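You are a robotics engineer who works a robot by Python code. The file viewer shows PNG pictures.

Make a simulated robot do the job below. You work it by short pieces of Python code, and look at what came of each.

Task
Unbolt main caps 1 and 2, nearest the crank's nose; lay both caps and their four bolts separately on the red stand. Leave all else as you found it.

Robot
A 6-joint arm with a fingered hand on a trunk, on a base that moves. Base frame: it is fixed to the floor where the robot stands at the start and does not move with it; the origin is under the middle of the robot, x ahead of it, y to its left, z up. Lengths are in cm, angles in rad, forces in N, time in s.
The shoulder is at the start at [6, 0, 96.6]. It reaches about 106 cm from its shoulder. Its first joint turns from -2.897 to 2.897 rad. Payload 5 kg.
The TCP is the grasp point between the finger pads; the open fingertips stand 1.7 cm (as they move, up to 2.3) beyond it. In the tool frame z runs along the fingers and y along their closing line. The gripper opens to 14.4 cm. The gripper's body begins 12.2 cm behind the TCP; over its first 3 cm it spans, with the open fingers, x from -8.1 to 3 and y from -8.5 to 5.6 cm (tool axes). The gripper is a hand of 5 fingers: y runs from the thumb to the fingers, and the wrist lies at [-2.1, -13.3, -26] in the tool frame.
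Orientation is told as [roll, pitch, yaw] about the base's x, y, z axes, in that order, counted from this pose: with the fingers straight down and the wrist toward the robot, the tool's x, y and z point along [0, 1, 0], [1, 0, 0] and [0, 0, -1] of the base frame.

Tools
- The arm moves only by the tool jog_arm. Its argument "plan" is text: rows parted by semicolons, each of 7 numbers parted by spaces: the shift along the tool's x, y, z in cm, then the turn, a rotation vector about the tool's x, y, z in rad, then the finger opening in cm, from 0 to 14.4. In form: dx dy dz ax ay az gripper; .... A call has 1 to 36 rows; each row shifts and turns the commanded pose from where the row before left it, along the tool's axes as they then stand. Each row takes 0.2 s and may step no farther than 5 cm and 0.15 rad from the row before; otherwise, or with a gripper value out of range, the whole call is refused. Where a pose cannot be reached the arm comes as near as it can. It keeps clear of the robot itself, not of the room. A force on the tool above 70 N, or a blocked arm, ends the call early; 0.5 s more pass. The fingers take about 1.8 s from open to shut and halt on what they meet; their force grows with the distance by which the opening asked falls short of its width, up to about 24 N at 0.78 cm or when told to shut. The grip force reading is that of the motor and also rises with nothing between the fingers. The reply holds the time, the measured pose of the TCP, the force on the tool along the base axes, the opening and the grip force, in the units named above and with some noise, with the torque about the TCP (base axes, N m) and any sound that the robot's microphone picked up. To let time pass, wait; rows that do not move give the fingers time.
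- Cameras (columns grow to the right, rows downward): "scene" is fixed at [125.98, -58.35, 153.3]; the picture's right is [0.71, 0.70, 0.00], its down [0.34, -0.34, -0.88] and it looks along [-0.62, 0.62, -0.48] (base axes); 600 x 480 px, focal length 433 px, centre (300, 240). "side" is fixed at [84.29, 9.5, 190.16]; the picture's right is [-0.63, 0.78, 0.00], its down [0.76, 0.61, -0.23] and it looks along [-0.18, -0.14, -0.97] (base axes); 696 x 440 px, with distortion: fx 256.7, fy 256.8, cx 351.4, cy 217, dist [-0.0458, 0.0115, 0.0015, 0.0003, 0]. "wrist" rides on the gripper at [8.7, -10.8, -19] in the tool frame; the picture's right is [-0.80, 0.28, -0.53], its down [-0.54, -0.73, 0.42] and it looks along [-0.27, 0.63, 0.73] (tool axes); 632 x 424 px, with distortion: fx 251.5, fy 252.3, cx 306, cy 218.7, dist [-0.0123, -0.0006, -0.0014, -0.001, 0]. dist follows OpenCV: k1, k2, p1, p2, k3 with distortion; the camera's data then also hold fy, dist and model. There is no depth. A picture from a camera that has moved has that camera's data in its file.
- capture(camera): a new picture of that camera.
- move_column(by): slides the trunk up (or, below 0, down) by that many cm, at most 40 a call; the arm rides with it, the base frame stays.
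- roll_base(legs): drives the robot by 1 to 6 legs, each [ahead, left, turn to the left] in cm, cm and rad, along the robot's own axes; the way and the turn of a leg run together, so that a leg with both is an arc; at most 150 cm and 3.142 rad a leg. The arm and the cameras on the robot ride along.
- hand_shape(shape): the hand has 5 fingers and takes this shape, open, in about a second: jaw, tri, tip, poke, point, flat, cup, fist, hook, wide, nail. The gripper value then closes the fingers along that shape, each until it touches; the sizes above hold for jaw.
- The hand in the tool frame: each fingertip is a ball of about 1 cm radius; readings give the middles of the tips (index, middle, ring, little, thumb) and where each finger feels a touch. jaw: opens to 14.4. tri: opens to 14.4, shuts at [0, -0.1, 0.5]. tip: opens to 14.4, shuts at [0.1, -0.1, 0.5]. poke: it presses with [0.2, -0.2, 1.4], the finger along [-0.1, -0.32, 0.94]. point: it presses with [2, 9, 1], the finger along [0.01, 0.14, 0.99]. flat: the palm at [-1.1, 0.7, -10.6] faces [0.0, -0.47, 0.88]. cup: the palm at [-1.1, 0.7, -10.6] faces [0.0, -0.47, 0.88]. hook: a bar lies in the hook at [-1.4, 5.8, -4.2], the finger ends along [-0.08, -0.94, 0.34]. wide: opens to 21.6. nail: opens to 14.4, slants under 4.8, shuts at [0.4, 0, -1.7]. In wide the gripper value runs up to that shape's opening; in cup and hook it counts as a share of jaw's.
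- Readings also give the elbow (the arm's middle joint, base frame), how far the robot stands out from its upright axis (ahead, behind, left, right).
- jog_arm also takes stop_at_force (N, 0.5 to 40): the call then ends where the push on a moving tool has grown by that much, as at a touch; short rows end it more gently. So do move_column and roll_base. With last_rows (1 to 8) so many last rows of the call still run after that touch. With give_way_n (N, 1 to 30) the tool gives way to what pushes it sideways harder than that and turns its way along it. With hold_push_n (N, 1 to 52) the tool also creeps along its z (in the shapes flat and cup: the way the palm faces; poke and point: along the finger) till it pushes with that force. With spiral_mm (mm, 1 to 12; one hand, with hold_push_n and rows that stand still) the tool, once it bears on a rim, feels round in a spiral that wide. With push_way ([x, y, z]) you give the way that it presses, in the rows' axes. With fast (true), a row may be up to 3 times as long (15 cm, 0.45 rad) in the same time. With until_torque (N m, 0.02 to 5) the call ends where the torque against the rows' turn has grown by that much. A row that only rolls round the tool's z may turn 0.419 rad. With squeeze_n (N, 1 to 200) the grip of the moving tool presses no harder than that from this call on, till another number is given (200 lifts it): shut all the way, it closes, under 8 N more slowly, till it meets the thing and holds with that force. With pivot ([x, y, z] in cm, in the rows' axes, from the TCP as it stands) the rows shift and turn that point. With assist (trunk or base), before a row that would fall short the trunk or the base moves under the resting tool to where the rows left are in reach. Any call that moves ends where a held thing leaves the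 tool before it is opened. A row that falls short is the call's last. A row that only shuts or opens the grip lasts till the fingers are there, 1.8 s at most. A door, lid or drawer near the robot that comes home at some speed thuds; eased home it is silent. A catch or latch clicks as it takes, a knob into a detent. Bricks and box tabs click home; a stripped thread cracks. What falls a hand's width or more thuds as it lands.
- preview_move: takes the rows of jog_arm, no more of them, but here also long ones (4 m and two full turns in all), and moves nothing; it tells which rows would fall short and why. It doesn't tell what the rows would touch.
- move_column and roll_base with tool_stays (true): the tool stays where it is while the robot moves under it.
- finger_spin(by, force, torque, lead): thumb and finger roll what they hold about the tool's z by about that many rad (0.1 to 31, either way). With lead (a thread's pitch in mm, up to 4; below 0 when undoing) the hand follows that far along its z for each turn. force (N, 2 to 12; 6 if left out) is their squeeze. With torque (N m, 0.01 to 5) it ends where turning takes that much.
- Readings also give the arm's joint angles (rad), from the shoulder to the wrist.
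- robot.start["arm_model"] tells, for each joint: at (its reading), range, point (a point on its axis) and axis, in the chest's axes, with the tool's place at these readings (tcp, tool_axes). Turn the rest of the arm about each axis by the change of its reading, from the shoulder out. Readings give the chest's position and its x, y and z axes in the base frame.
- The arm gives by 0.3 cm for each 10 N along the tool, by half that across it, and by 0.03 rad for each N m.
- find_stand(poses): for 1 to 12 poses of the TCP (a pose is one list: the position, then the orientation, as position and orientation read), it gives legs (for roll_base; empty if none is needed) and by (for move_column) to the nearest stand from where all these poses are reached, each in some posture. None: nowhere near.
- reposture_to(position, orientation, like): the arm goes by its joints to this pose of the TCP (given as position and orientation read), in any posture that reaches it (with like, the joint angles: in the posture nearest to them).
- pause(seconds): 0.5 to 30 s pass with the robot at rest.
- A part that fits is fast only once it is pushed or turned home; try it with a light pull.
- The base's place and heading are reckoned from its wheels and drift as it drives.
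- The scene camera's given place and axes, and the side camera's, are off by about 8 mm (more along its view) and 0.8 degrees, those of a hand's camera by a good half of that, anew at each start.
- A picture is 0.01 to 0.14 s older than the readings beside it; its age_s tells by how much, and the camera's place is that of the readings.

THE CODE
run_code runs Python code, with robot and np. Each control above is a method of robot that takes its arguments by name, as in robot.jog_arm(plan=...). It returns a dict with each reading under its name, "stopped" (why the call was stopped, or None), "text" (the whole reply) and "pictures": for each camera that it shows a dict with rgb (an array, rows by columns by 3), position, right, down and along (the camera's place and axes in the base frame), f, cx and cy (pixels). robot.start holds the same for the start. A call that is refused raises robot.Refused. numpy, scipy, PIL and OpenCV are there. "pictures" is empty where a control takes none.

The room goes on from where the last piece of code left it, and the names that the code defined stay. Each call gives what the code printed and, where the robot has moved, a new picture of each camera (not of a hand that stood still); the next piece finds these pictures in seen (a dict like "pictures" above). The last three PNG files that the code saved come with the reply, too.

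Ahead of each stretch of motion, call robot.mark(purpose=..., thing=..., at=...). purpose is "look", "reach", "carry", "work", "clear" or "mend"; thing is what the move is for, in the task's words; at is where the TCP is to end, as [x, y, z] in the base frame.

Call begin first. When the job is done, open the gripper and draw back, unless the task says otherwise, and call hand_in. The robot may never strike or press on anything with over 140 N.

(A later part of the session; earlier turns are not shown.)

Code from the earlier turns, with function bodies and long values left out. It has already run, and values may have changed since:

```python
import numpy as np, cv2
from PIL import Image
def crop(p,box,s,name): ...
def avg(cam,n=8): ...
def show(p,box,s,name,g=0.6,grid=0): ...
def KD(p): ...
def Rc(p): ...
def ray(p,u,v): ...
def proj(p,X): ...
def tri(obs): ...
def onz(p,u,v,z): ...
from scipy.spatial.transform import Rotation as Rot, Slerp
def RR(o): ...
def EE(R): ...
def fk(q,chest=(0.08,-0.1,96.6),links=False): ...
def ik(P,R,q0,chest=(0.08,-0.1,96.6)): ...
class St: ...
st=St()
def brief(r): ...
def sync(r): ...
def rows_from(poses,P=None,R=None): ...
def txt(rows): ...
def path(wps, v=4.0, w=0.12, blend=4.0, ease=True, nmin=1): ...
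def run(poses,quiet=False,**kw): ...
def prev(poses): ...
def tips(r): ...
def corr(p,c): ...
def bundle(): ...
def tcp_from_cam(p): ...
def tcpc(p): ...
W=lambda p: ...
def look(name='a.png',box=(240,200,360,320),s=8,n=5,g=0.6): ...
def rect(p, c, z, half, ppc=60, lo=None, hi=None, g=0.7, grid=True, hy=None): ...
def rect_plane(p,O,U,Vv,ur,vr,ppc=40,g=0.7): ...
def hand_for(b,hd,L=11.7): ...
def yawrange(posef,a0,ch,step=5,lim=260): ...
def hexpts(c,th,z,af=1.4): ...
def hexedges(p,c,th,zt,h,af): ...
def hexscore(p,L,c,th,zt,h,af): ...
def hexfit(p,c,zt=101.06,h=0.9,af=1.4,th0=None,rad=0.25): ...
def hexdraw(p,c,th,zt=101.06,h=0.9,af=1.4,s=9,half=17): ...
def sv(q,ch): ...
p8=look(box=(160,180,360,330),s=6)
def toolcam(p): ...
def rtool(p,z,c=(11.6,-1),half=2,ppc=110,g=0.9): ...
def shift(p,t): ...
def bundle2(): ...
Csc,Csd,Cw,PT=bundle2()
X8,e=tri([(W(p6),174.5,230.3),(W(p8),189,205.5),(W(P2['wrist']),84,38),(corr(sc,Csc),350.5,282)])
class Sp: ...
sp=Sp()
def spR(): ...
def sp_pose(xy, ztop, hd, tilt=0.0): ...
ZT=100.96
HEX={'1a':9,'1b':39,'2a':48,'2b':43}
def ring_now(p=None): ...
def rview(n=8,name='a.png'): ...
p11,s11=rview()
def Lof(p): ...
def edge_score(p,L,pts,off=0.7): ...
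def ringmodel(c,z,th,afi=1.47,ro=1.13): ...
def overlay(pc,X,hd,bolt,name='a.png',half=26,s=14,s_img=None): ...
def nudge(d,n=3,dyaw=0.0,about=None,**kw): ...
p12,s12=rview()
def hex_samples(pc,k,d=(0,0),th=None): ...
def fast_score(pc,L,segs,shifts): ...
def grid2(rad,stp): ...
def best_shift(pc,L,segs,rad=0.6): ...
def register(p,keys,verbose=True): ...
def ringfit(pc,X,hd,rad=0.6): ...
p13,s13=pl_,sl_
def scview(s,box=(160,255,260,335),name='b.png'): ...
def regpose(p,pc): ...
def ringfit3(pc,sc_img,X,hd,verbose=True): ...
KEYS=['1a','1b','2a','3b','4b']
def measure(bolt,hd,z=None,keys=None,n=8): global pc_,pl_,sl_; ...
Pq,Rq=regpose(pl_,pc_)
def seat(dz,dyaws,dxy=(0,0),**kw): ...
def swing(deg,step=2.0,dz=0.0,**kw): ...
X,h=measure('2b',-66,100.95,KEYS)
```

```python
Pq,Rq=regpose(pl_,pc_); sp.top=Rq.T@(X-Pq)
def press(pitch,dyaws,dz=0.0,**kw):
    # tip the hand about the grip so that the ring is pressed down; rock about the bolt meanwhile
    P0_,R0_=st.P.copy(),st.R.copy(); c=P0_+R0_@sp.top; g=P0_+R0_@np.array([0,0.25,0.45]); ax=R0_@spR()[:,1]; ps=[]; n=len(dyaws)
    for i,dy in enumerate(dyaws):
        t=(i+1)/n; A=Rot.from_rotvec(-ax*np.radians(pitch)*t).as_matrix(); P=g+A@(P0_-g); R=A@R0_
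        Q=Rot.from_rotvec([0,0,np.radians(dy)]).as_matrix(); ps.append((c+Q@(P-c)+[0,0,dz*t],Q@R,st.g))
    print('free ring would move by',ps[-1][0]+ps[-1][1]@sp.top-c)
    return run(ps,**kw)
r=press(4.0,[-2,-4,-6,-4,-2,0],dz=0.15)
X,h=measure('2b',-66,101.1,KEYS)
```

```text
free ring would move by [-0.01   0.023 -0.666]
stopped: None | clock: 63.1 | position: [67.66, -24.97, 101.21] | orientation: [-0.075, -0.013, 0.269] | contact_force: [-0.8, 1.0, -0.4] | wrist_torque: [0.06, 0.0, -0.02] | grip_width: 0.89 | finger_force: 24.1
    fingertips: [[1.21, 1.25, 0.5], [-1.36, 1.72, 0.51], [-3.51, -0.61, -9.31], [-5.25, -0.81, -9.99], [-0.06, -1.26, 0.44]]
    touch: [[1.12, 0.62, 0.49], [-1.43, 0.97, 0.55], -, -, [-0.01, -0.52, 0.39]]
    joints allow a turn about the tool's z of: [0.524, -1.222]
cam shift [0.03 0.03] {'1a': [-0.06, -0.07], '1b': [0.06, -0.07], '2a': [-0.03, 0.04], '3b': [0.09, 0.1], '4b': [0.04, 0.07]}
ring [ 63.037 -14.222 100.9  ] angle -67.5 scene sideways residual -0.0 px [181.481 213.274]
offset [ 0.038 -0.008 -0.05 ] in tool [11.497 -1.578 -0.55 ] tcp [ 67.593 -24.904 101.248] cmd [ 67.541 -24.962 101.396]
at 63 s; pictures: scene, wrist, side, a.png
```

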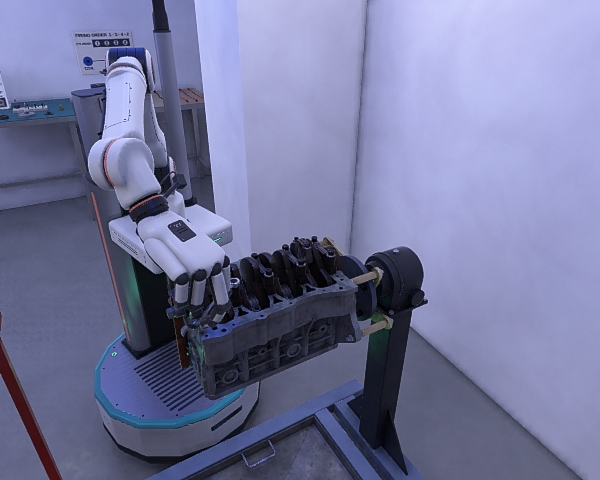

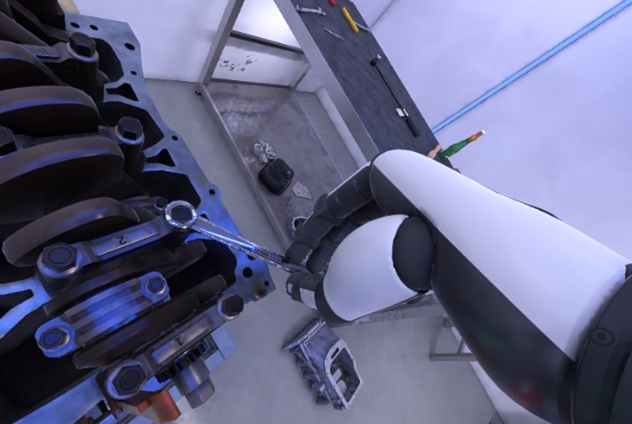

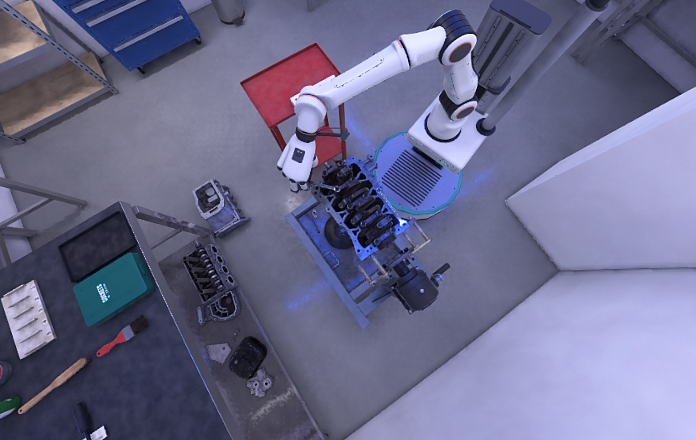

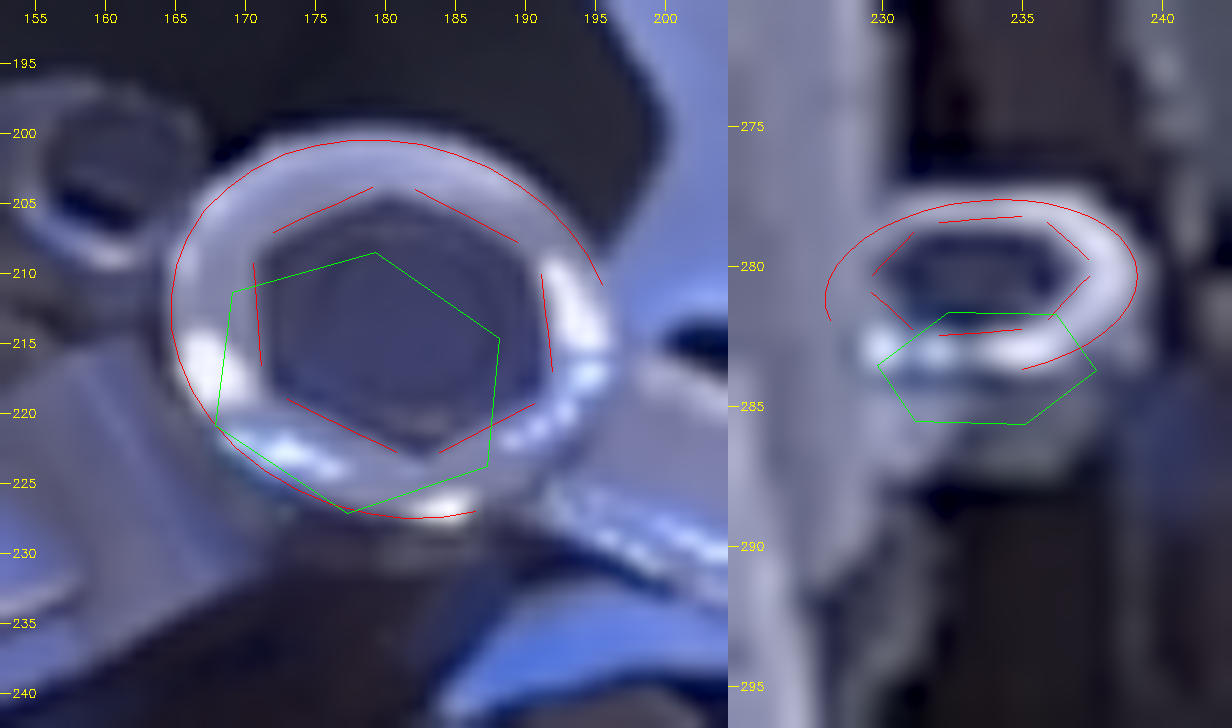

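```python
Pq,Rq=regpose(pl_,pc_); sp.top=Rq.T@(X-Pq)
r=swing(10,2.0,stop_at_force=30)
X,h=measure('2b',-58,100.95,KEYS)
```

```text
stopped: None | clock: 64.6 | position: [69.39, -24.11, 101.31] | orientation: [-0.075, -0.013, 0.441] | contact_force: [0.5, -1.1, 0.1] | wrist_torque: [0.07, -0.04, -0.01] | grip_width: 0.92 | finger_force: 24.1
    fingertips: [[1.31, 1.37, 0.54], [-1.36, 1.72, 0.51], [-3.51, -0.61, -9.31], [-5.25, -0.81, -9.99], [-0.06, -1.26, 0.44]]
    touch: [[1.19, 0.61, 0.54], [-1.39, 1.02, 0.45], -, -, [0.06, -0.53, 0.36]]
    joints allow a turn about the tool's z of: [0.698, -1.047]
torque about the bolt -0.03 force in tool [-1.212 -0.019 -0.012]
cam shift [0.11 0.05] {'1a': [-0.06, -0.01], '1b': [0.03, -0.02], '2a': [0.0, 0.01], '3b': [0.06, 0.03], '4b': [-0.01, -0.12]}
ring [ 62.656 -14.455 101.69 ] angle -55.0 scene sideways residual -0.3 px [181.144 213.275]
offset [-0.343 -0.241  0.74 ] in tool [11.391 -2.061 -1.486] tcp [ 69.428 -23.943 101.086] cmd [ 69.326 -24.006 101.396]
at 65 s; pictures: scene, wrist, side, a.png
```

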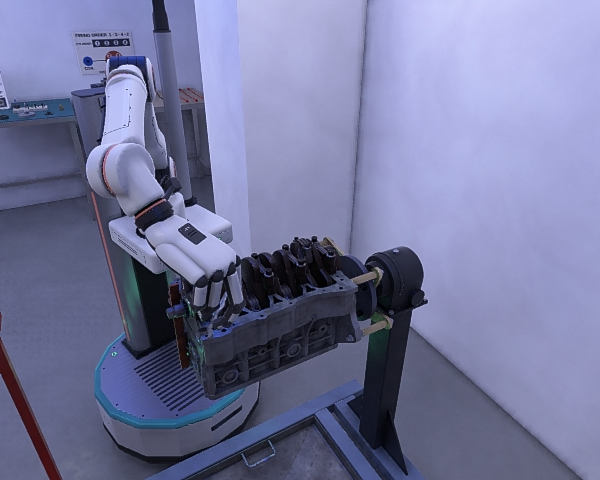

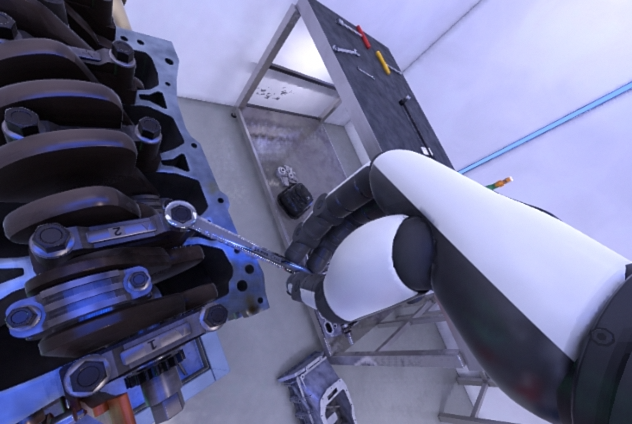

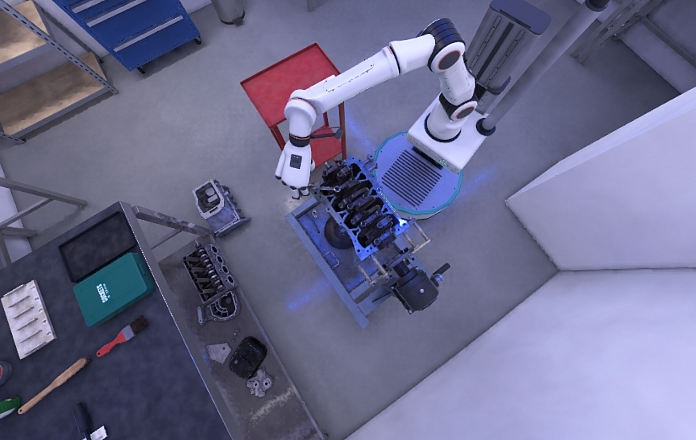

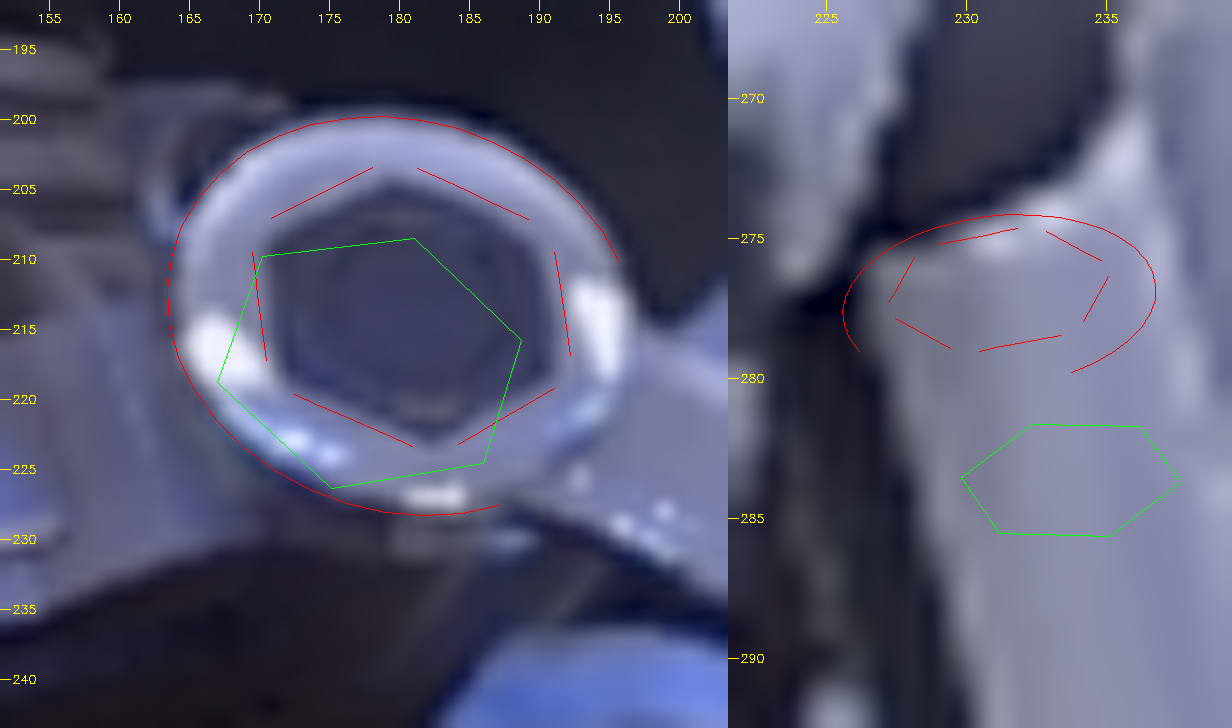

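```python
r=swing(16,2.7,stop_at_force=2.0)
p=avg('wrist',6); pc=register(p,KEYS); Xr,h=ringfit(pc,np.r_[PT['2b'][:2],100.92],-40); print(Xr,h,proj(pc,Xr)); overlay(pc,Xr,h,'2b')
```

```text
stopped: stopped in row 6: the force on the tool changed by as much as was asked; the commanded pose now lies on the row's line, as far along as the tool got | clock: 66.6 | position: [71.37, -22.26, 101.3] | orientation: [-0.079, -0.007, 0.678] | contact_force: [0.6, -0.8, -0.8] | wrist_torque: [0.06, 0.03, -0.01] | grip_width: 0.92 | finger_force: 24.3
    fingertips: [[1.31, 1.37, 0.54], [-1.36, 1.72, 0.51], [-3.51, -0.61, -9.31], [-5.25, -0.81, -9.99], [-0.06, -1.26, 0.44]]
    touch: [[1.2, 0.58, 0.42], [-1.46, 0.98, 0.5], -, -, [-0.04, -0.54, 0.47]]
    joints allow a turn about the tool's z of: [0.873, -0.698]
    stopped in row 6: the force on the tool changed by as much as was asked; the commanded pose now lies on the row's line, as far along as the tool got
torque about the bolt -0.03 force in tool [-0.933 -0.04   0.876]
cam shift [0.04 0.08] {'1a': [-0.03, -0.03], '1b': [0.04, -0.02], '2a': [-0.01, 0.0], '3b': [0.06, 0.02], '4b': [-0.06, -0.05]}
[ 62.979 -14.244 100.92 ] -41.5 [[181.506 213.042]]
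at 67 s; pictures: scene, wrist, side, a.png
```

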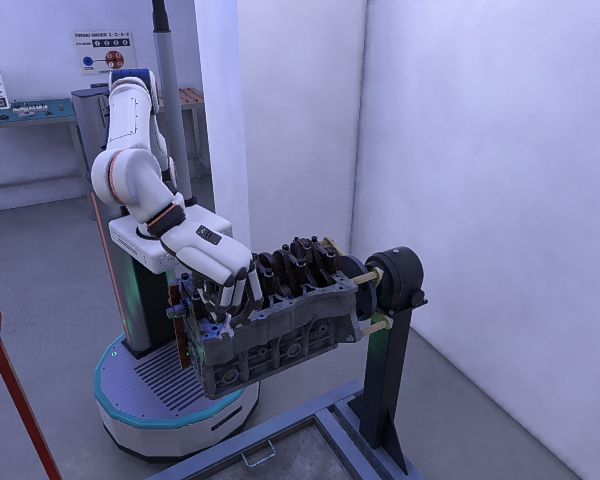

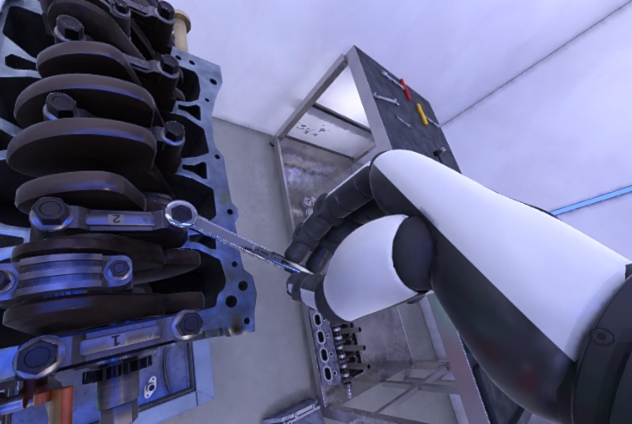

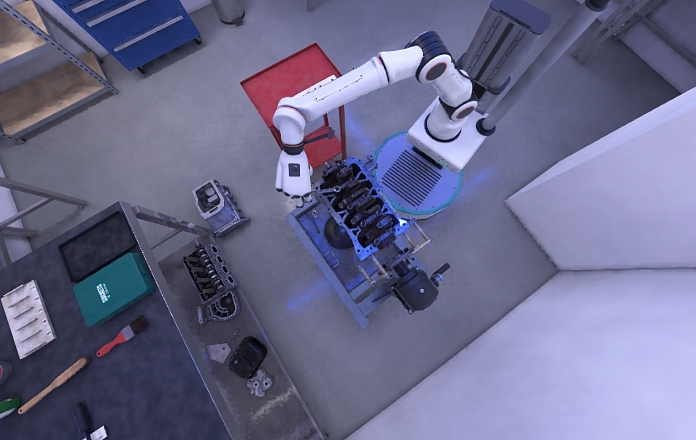

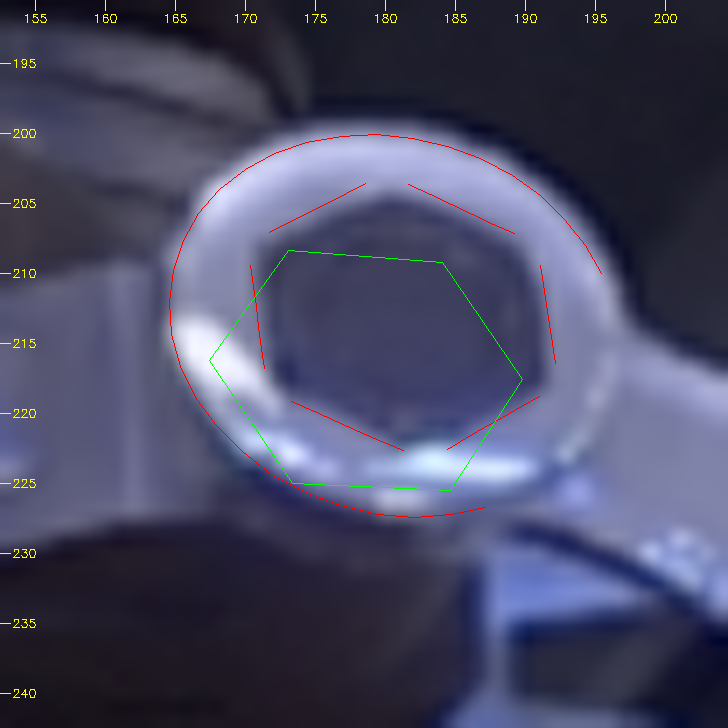

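```python
Pq,Rq=regpose(p,pc); sp.top=Rq.T@(Xr-Pq); print(sp.top); st.P,st.R=Pq,Rq
def unseat(back=-2.0,pitch=2.5):
    P0_,R0_=st.P.copy(),st.R.copy(); c=P0_+R0_@sp.top; g=P0_+R0_@np.array([0,0.25,0.45]); ax=R0_@spR()[:,1]; ps=[]
    for dy,pt,dz in ((back*.7,0.3,0.05),(back,0.7,0.25),(back,1,0.55),(back,1,1.0),(back,1,1.6),(back,1,2.3)):
        A=Rot.from_rotvec(ax*np.radians(pitch)*pt).as_matrix(); P=g+A@(P0_-g); R=A@R0_
        Q=Rot.from_rotvec([0,0,np.radians(dy)]).as_matrix(); ps.append((c+Q@(P-c)+[0,0,dz],Q@R,st.g))
    return ps
def chain(ps,wps,**kw):
    P,R,g=st.P,st.R,st.g; st.P,st.R,st.g=ps[-1]; out=ps+path(wps,**kw); st.P,st.R,st.g=P,R,g; return out
ps=unseat()
sp.top=sp.top+[0,0.1,0.5]
goal=sp_pose(PT['1b'][:2]+[0.04,0.0],102.7,-81)
robot.mark(purpose='carry',thing='spanner to the far bolt of main cap 1',at=goal[0].tolist())
ps=chain(ps,[sp_pose((61.5,-20.5),103.8,-75),goal],v=2.0,w=0.09,blend=2)
r=run(ps)
HEX['2b']=15
X,h=measure('1b',-81,None,['1a','2a','3a','3b'])
print(hexfit(pc_,PT['2b'],zt=ZT))
```

```text
[11.489 -1.628 -0.688]
stopped: stopped in row 7: the held thing left the tool; the commanded pose is now the measured one | clock: 68.4 | position: [71.2, -22.63, 103.39] | orientation: [-0.043, -0.003, 0.636] | contact_force: [0.2, -0.8, -0.3] | wrist_torque: [0.0, 0.0, -0.01] | grip_width: 0.0 | finger_force: 4.8
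    fingertips: [[1.3, 0.89, 0.68], [-1.15, 1.13, 0.59], [-3.53, -1.0, -7.91], [-5.16, -1.17, -8.77], [-0.01, -0.77, 0.41]]
    joints allow a turn about the tool's z of: [2.793, -0.524]
    stopped in row 7: the held thing left the tool; the commanded pose is now the measured one
cam shift [-0.05  0.11] {'1a': [-0.09, -0.05], '2a': [-0.04, 0.01], '3a': [0.03, 0.01], '3b': [0.03, 0.06]}
ring [ 62.706 -14.606 102.565] angle -76.5 scene sideways residual -0.24 px [176.987 223.29 ]
offset [1.761 7.326 1.601] in tool [11.39  -2.097  0.256] tcp [ 71.158 -22.491 103.329] cmd [ 71.2  -22.63 103.39]
(array([ 62.951, -14.273]), np.float64(12.791357971650763), np.float64(14.563491454574931))
at 68 s; pictures: scene, wrist, side, a.png
```

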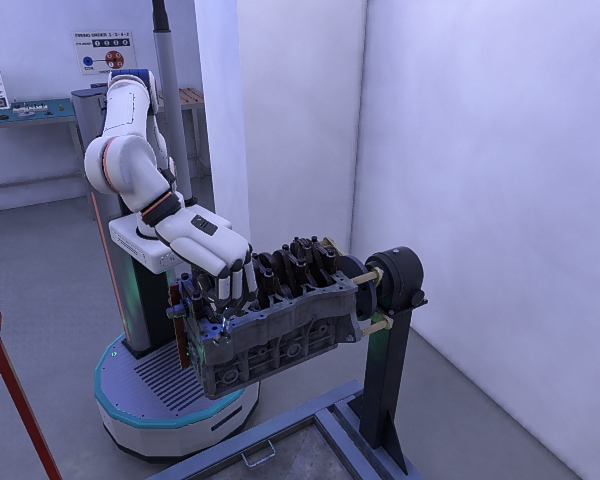

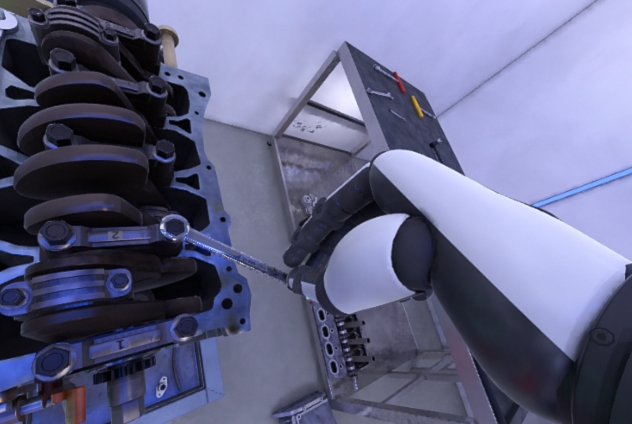

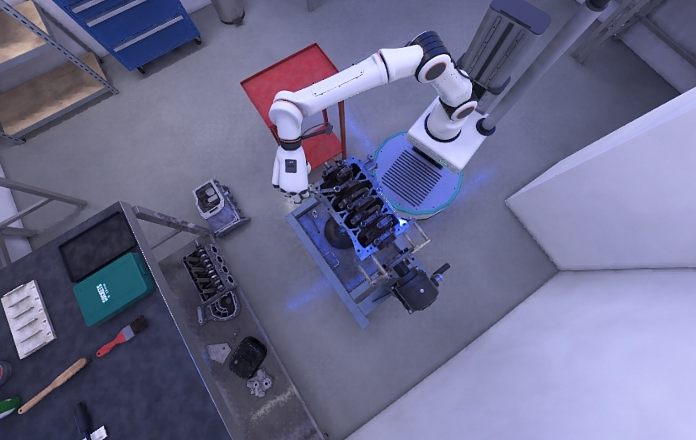

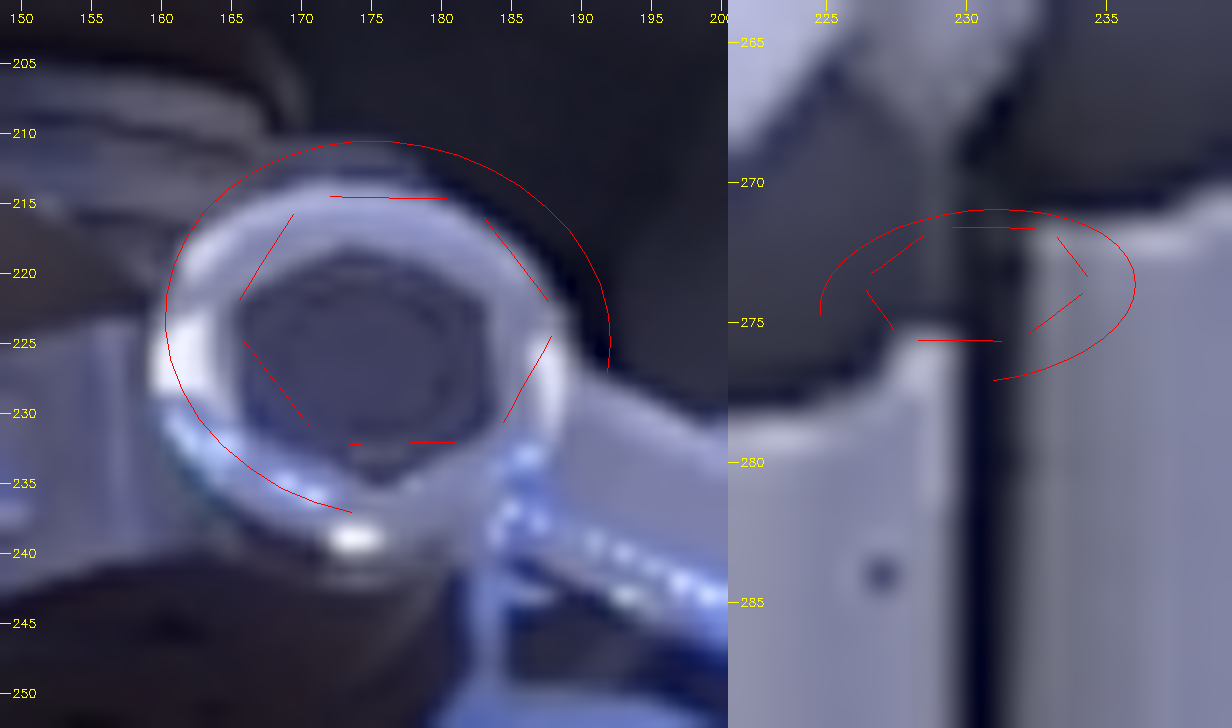

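```python
p20,s20,pc20=pl_,sl_,pc_
Xr,h=ringfit(pc20,np.r_[PT['2b'][:2],100.92],-42); print(Xr,h)
Image.fromarray(rect(pc20,(67,-18.5),100.6,7,70,hy=8,lo=0,hi=230,g=.8)).save('a.png')
show(s20,(195,290,255,350),14,'b.png',grid=5)
d20=avg('side',8); show(d20,(295,170,350,215),16,'c.png',grid=5)
```

```text
[ 62.989 -14.254 100.92 ] -45.0
at 68 s; pictures: a.png, b.png, c.png
```

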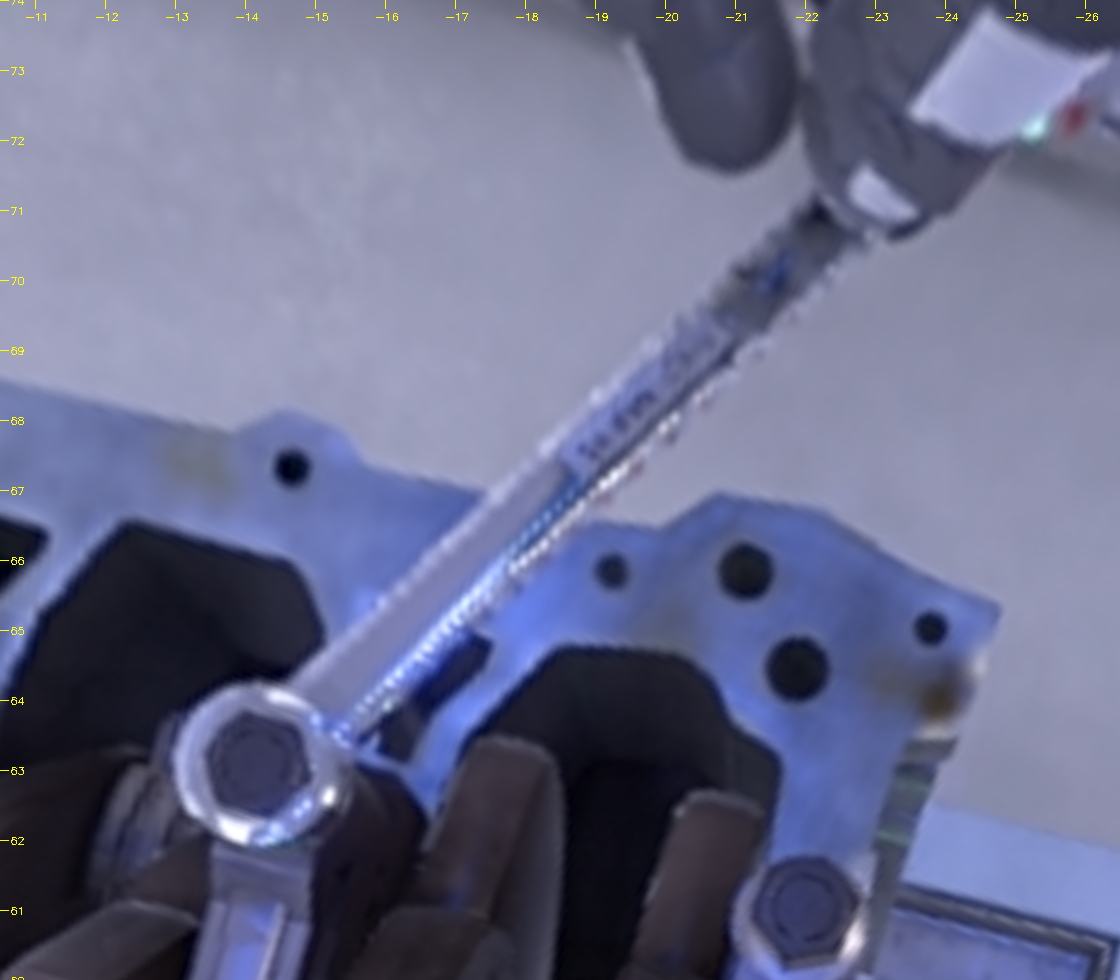

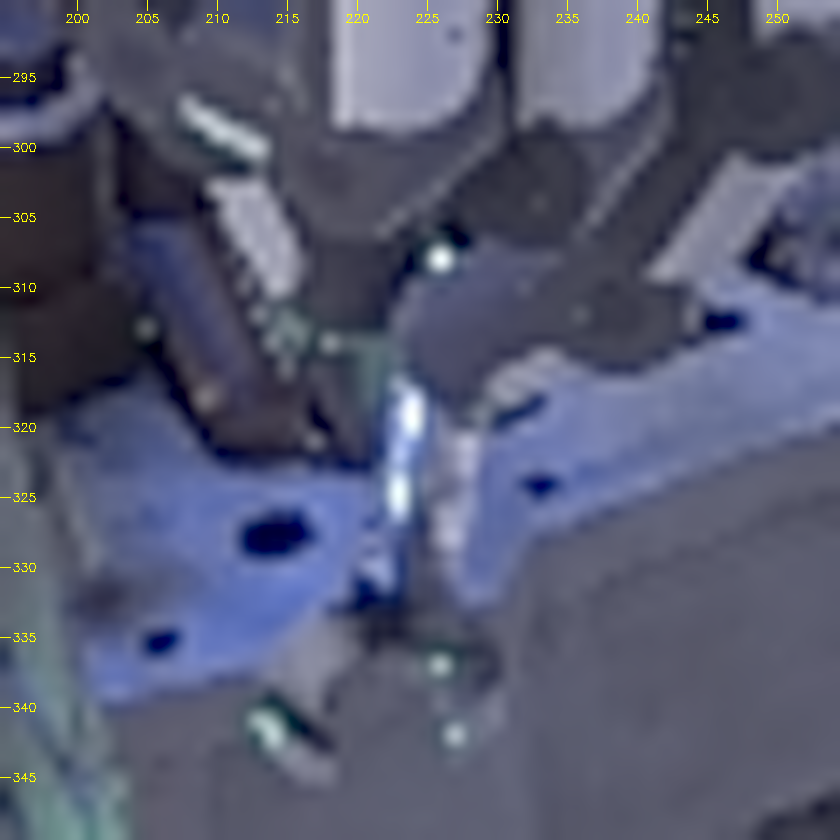

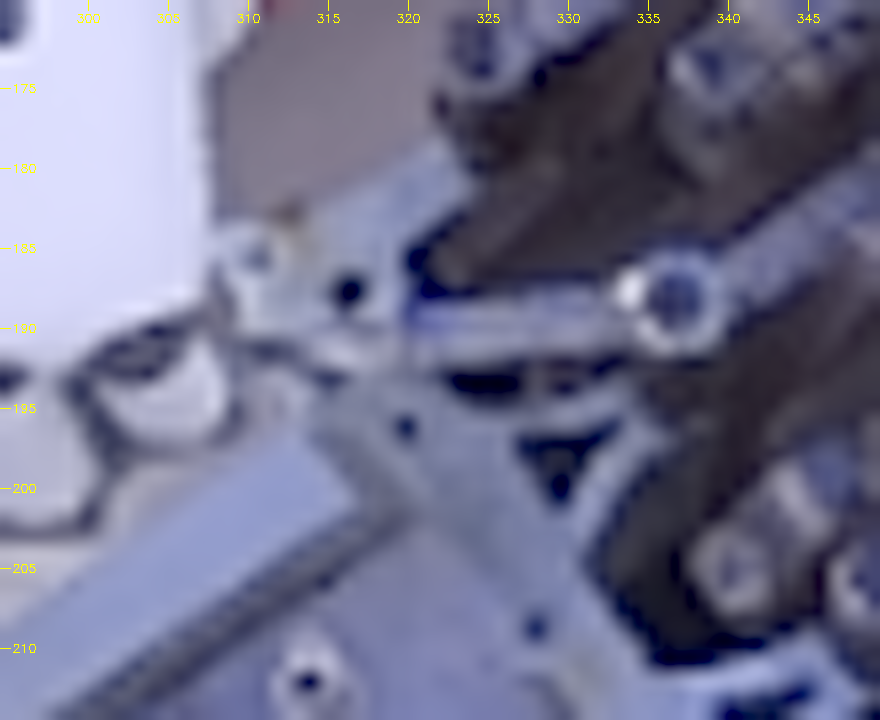

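```python
o,d=ray(corr(s20,Csc),222.7,338.5)
for z in (99.5,100,100.5,101): q=o+d*(z-o[2])/d[2]; print(z,q,np.hypot(*(q-Xr)[:2]).round(2),np.degrees(np.arctan2(*(q-Xr)[1::-1])).round(1))
# label centre from the earlier picture, spanner lying flat
pl0=onz(W(p8),265,252.3,95.88); print('label from ring',np.hypot(*(pl0-X8)[:2]))
u=proj(pc20,[68.27,-19.62,100.6])[0]
for z in (100.2,100.4,100.6,100.8): q=onz(pc20,*u,z); print(z,q,np.hypot(*(q-Xr)[:2]).round(2),np.degrees(np.arctan2(*(q-Xr)[1::-1])).round(1))
```

```text
99.5 [ 74.281 -25.31   99.5  ] 15.8 -44.4
100 [ 74.766 -25.612 100.   ] 16.36 -44.0
100.5 [ 75.251 -25.914 100.5  ] 16.92 -43.6
101 [ 75.736 -26.216 101.   ] 17.48 -43.2
label from ring 7.665024909333919
100.2 [ 68.489 -19.589 100.2  ] 7.66 -44.1
100.4 [ 68.379 -19.604 100.4  ] 7.59 -44.8
100.6 [ 68.269 -19.618 100.6  ] 7.53 -45.4
100.8 [ 68.159 -19.633 100.8  ] 7.46 -46.1
at 68 s; pictures: none, as the robot has not moved
```

```python
Pq,Rq=regpose(p20,pc20); st.P,st.R=Pq,Rq; st.g=0
hd=np.radians(-44.2); Rg=RR([0,0,hd+np.pi/2]); Gp=np.r_[Xr[:2]+7.0*np.array([np.cos(hd),np.sin(hd)]),100.42]
robot.mark(purpose='mend',thing='spanner',at=Gp.tolist())
ps=path([(Gp+[0.3,-0.3,2.6],Rg,3.0),(Gp,Rg,3.0)],v=1.1,w=0.06,blend=1.2)
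r=run(ps)
p=avg('wrist',6); pc=register(p,['1a','2a','3a','3b','1b']); Pq,Rq=regpose(p,pc); print(Pq,Gp)
Xr,h=ringfit(pc,np.r_[PT['2b'][:2],100.92],-44); print(Xr,h,Rq.T@(Xr-Pq))
show(p,(200,190,350,320),7,'a.png',grid=10)
```

```text
stopped: None | clock: 70.6 | position: [67.94, -19.19, 100.55] | orientation: [-0.003, -0.006, 0.797] | contact_force: [0.2, 0.6, -0.2] | wrist_torque: [0.01, -0.02, 0.03] | grip_width: 3.05 | finger_force: 0.0
    fingertips: [[1.15, 2.54, 0.5], [-1.17, 2.49, 0.51], [-3.53, -1.0, -7.91], [-5.25, -1.16, -8.76], [-0.01, -2.61, 0.36]]
    joints allow a turn about the tool's z of: [3.316, -0.873]
cam shift [-0.02  0.09] {'1a': [-0.03, -0.02], '2a': [-0.01, 0.02], '3a': [0.05, 0.04], '3b': [0.06, 0.07], '1b': [0.04, -0.01]}
[ 68.01  -19.126 100.443] [ 68.007 -19.135 100.42 ]
[ 63.019 -14.244 100.92 ] -44.0 [ 6.98   0.012 -0.484]
at 71 s; pictures: scene, wrist, side, a.png
```

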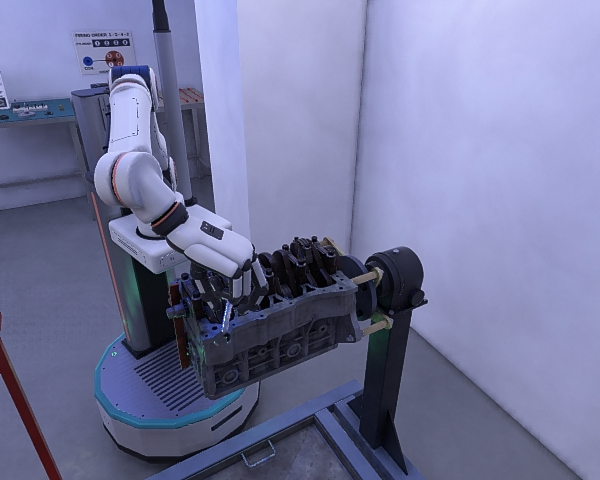

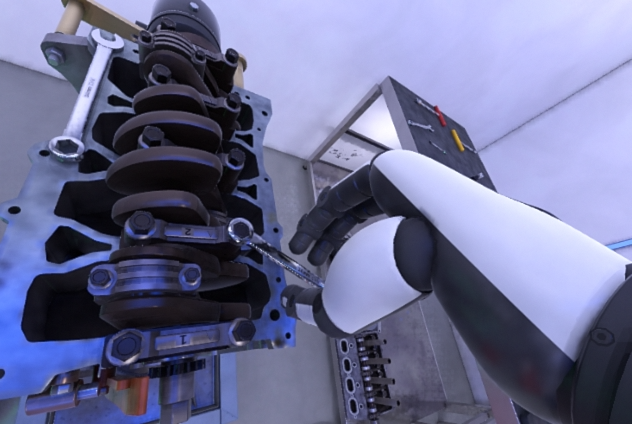

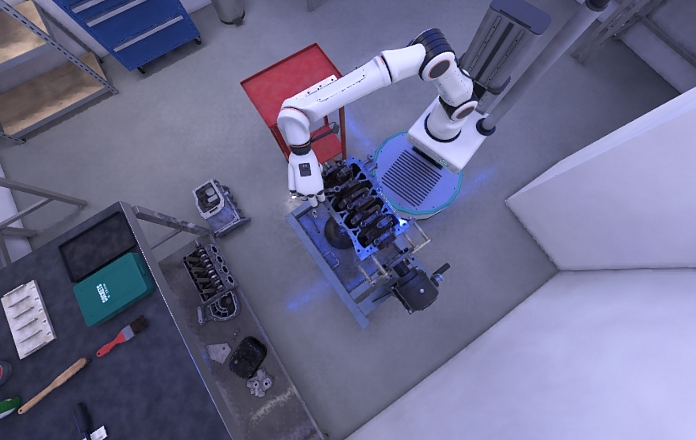

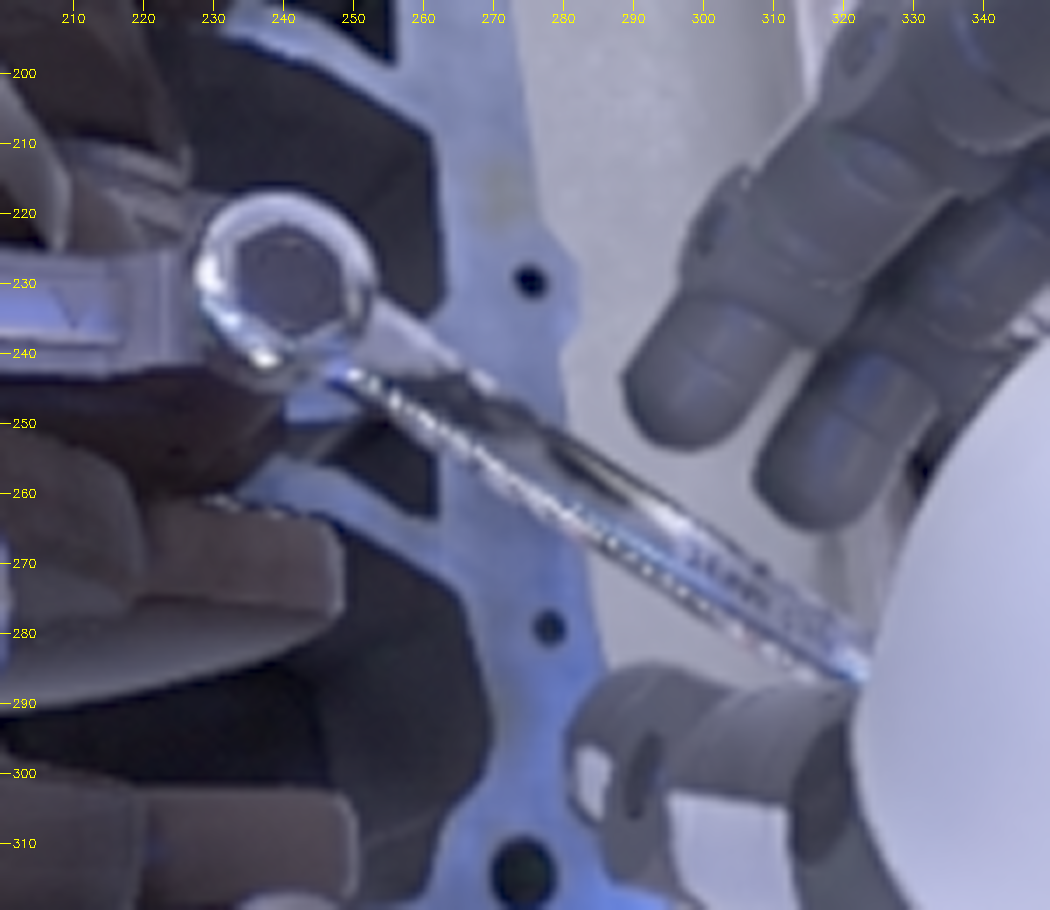

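```python
r=run([(st.P,st.R,1.6),(st.P,st.R,0.0),(st.P,st.R,0.0)])
sp.top=np.array([6.98,0.01,-0.48]); sp.grip=np.array([0,0.05,0.0])
def level_about_ring(deg,n=2):
    P0_,R0_=st.P.copy(),st.R.copy(); c=P0_+R0_@(sp.top+[0,0,.4]); ax=R0_@spR()[:,1]; ps=[]
    for t in np.linspace(0,1,n+1)[1:]:
        A=Rot.from_rotvec(-ax*np.radians(deg)*t).as_matrix(); ps.append((c+A@(P0_-c),A@R0_,st.g))
    return ps
ps=level_about_ring(3.0,3); print(ps[-1][0]-st.P)
r=run(ps+[ps[-1]]*2)
p=avg('wrist',6); pc=register(p,['1a','2a','3a','3b','1b']); Pq,Rq=regpose(p,pc)
Xr,h=ringfit(pc,np.r_[PT['2b'][:2],100.92],-44); print(Xr,h,Rq.T@(Xr-Pq),proj(pc,Xr))
show(p,(200,190,350,320),7,'a.png',grid=10)
```

```text
stopped: None | clock: 72.7 | position: [67.93, -19.2, 100.57] | orientation: [-0.003, -0.006, 0.797] | contact_force: [-1.4, 0.0, 1.2] | wrist_torque: [0.03, -0.03, 0.07] | grip_width: 1.27 | finger_force: 24.4
    mean force: [-0.2, -0.1, 0.04]
    fingertips: [[1.21, 1.48, 0.46], [-1.26, 1.52, 0.49], [-3.43, -0.8, -9.07], [-5.19, -0.74, -9.9], [0.06, -1.32, 0.28]]
    touch: [[1.18, 0.75, 0.44], [-1.29, 0.6, 0.49], -, -, [0.05, -0.56, 0.26]]
    joints allow a turn about the tool's z of: [3.316, -0.873]
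[-0.004  0.004  0.365]
stopped: None | clock: 73.8 | position: [68.05, -19.28, 100.97] | orientation: [-0.052, -0.002, 0.8] | contact_force: [-2.5, 1.6, -2.1] | wrist_torque: [0.03, 0.04, 0.03] | grip_width: 1.24 | finger_force: 24.1
    mean force: [-1.88, 1.06, -1.11]
    fingertips: [[1.21, 1.48, 0.46], [-1.26, 1.52, 0.49], [-3.66, -0.65, -9.23], [-5.19, -0.64, -9.99], [0.06, -1.32, 0.28]]
    touch: [[1.19, 0.66, 0.52], [-1.34, 0.74, 0.51], -, -, [0.09, -0.52, 0.31]]
    joints allow a turn about the tool's z of: [0.873, -0.873]
cam shift [0.05 0.14] {'1a': [-0.04, -0.01], '2a': [-0.01, 0.1], '3a': [0.08, 0.13], '3b': [0.1, 0.13], '1b': [0.06, -0.02]}
[ 63.059 -14.184 100.92 ] -44.0 [ 6.965  0.138 -0.411] [[241.668 228.572]]
at 74 s; pictures: scene, wrist, side, a.png
```

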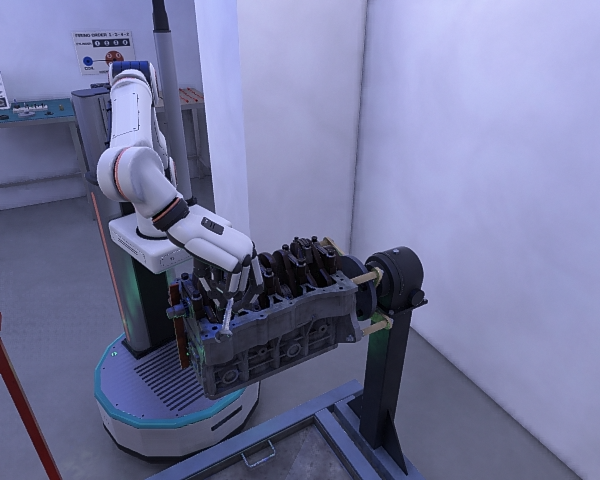

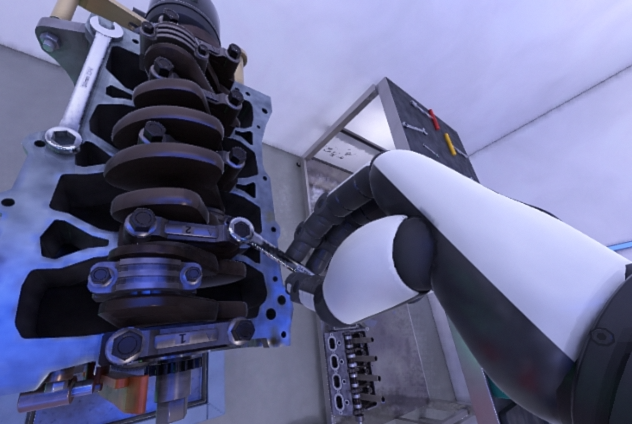

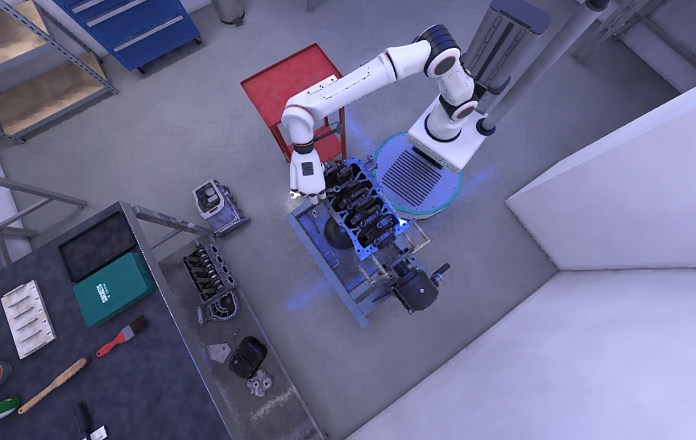

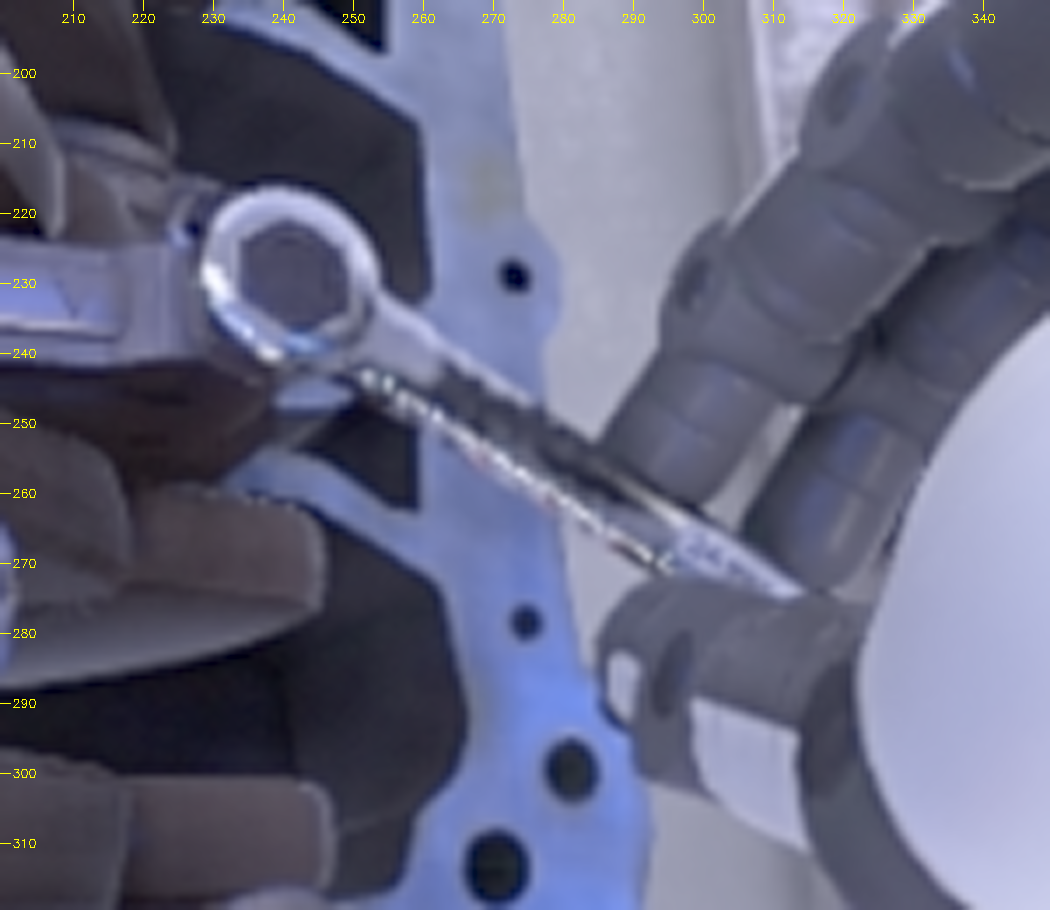

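```python
def meanf(r):
    for k in r:
        if k.startswith('mean force'): return np.array(r[k],float)
    return np.array(r['contact_force'],float)
def lift_ring(dzs,dyaws,pitches,dxy=(0,0),hold=2,**kw):
    P0_,R0_=st.P.copy(),st.R.copy(); c=P0_+R0_@sp.top; g=P0_+R0_@np.array([0,0.05,0.42]); ax=R0_@spR()[:,1]; ps=[]
    for dz,dy,pt in zip(dzs,dyaws,pitches):
        A=Rot.from_rotvec(ax*np.radians(pt)).as_matrix(); P=g+A@(P0_-g); R=A@R0_
        Q=Rot.from_rotvec([0,0,np.radians(dy)]).as_matrix(); ps.append((c+Q@(P-c)+[dxy[0],dxy[1],dz],Q@R,st.g))
    return run(ps+[ps[-1]]*hold,**kw)
def ringcheck(bolt,hd,z,keys):
    global pl_,pc_
    pl_=avg('wrist',6); pc_=register(pl_,keys,False); Pq,Rq=regpose(pl_,pc_)
    Xr,h=ringfit(pc_,np.r_[PT[bolt][:2],z],hd); px=proj(pc_,Xr)[0]
    # height at which the ring's ray meets the bolt's axis
    o=pc_['position']; d=Xr-o; t=((PT[bolt][:2]+[.03,0]-o[:2])@d[:2])/(d[:2]@d[:2]); Xa=o+d*t
    print('px',px,'angle',h,'if on the axis',Xa,'in tool',Rq.T@(Xa-Pq),'tcp',Pq); overlay(pc_,Xa,h,bolt); return Xa,h
r=lift_ring([0,0.05,0.15,0.25,0.35],[0,-2,1,-2,0],[0,0.7,1.4,1.7,2.0],dxy=(-0.07,0.05))
X,h=ringcheck('2b',-44,101.3,['1a','2a','3a','3b','1b'])
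```

```text
stopped: None | clock: 75.3 | position: [68.02, -19.23, 101.19] | orientation: [-0.013, -0.001, 0.801] | contact_force: [0.5, -0.3, -2.3] | wrist_torque: [0.03, -0.03, 0.03] | grip_width: 1.22 | finger_force: 23.8
    mean force: [-0.06, -0.16, -0.87]
    fingertips: [[1.21, 1.48, 0.46], [-1.26, 1.52, 0.49], [-3.7, -0.57, -9.33], [-5.19, -0.64, -9.99], [-0.05, -1.34, 0.25]]
    touch: [[1.13, 0.65, 0.45], [-1.29, 0.67, 0.54], -, -, [0.0, -0.44, 0.32]]
    joints allow a turn about the tool's z of: [3.316, -0.873]
px [241.684 228.947] angle -45.5 if on the axis [ 63.036 -14.224 101.567] in tool [ 6.952  0.096 -0.436] tcp [ 67.954 -19.146 101.226]
at 75 s; pictures: scene, wrist, side, a.png
```

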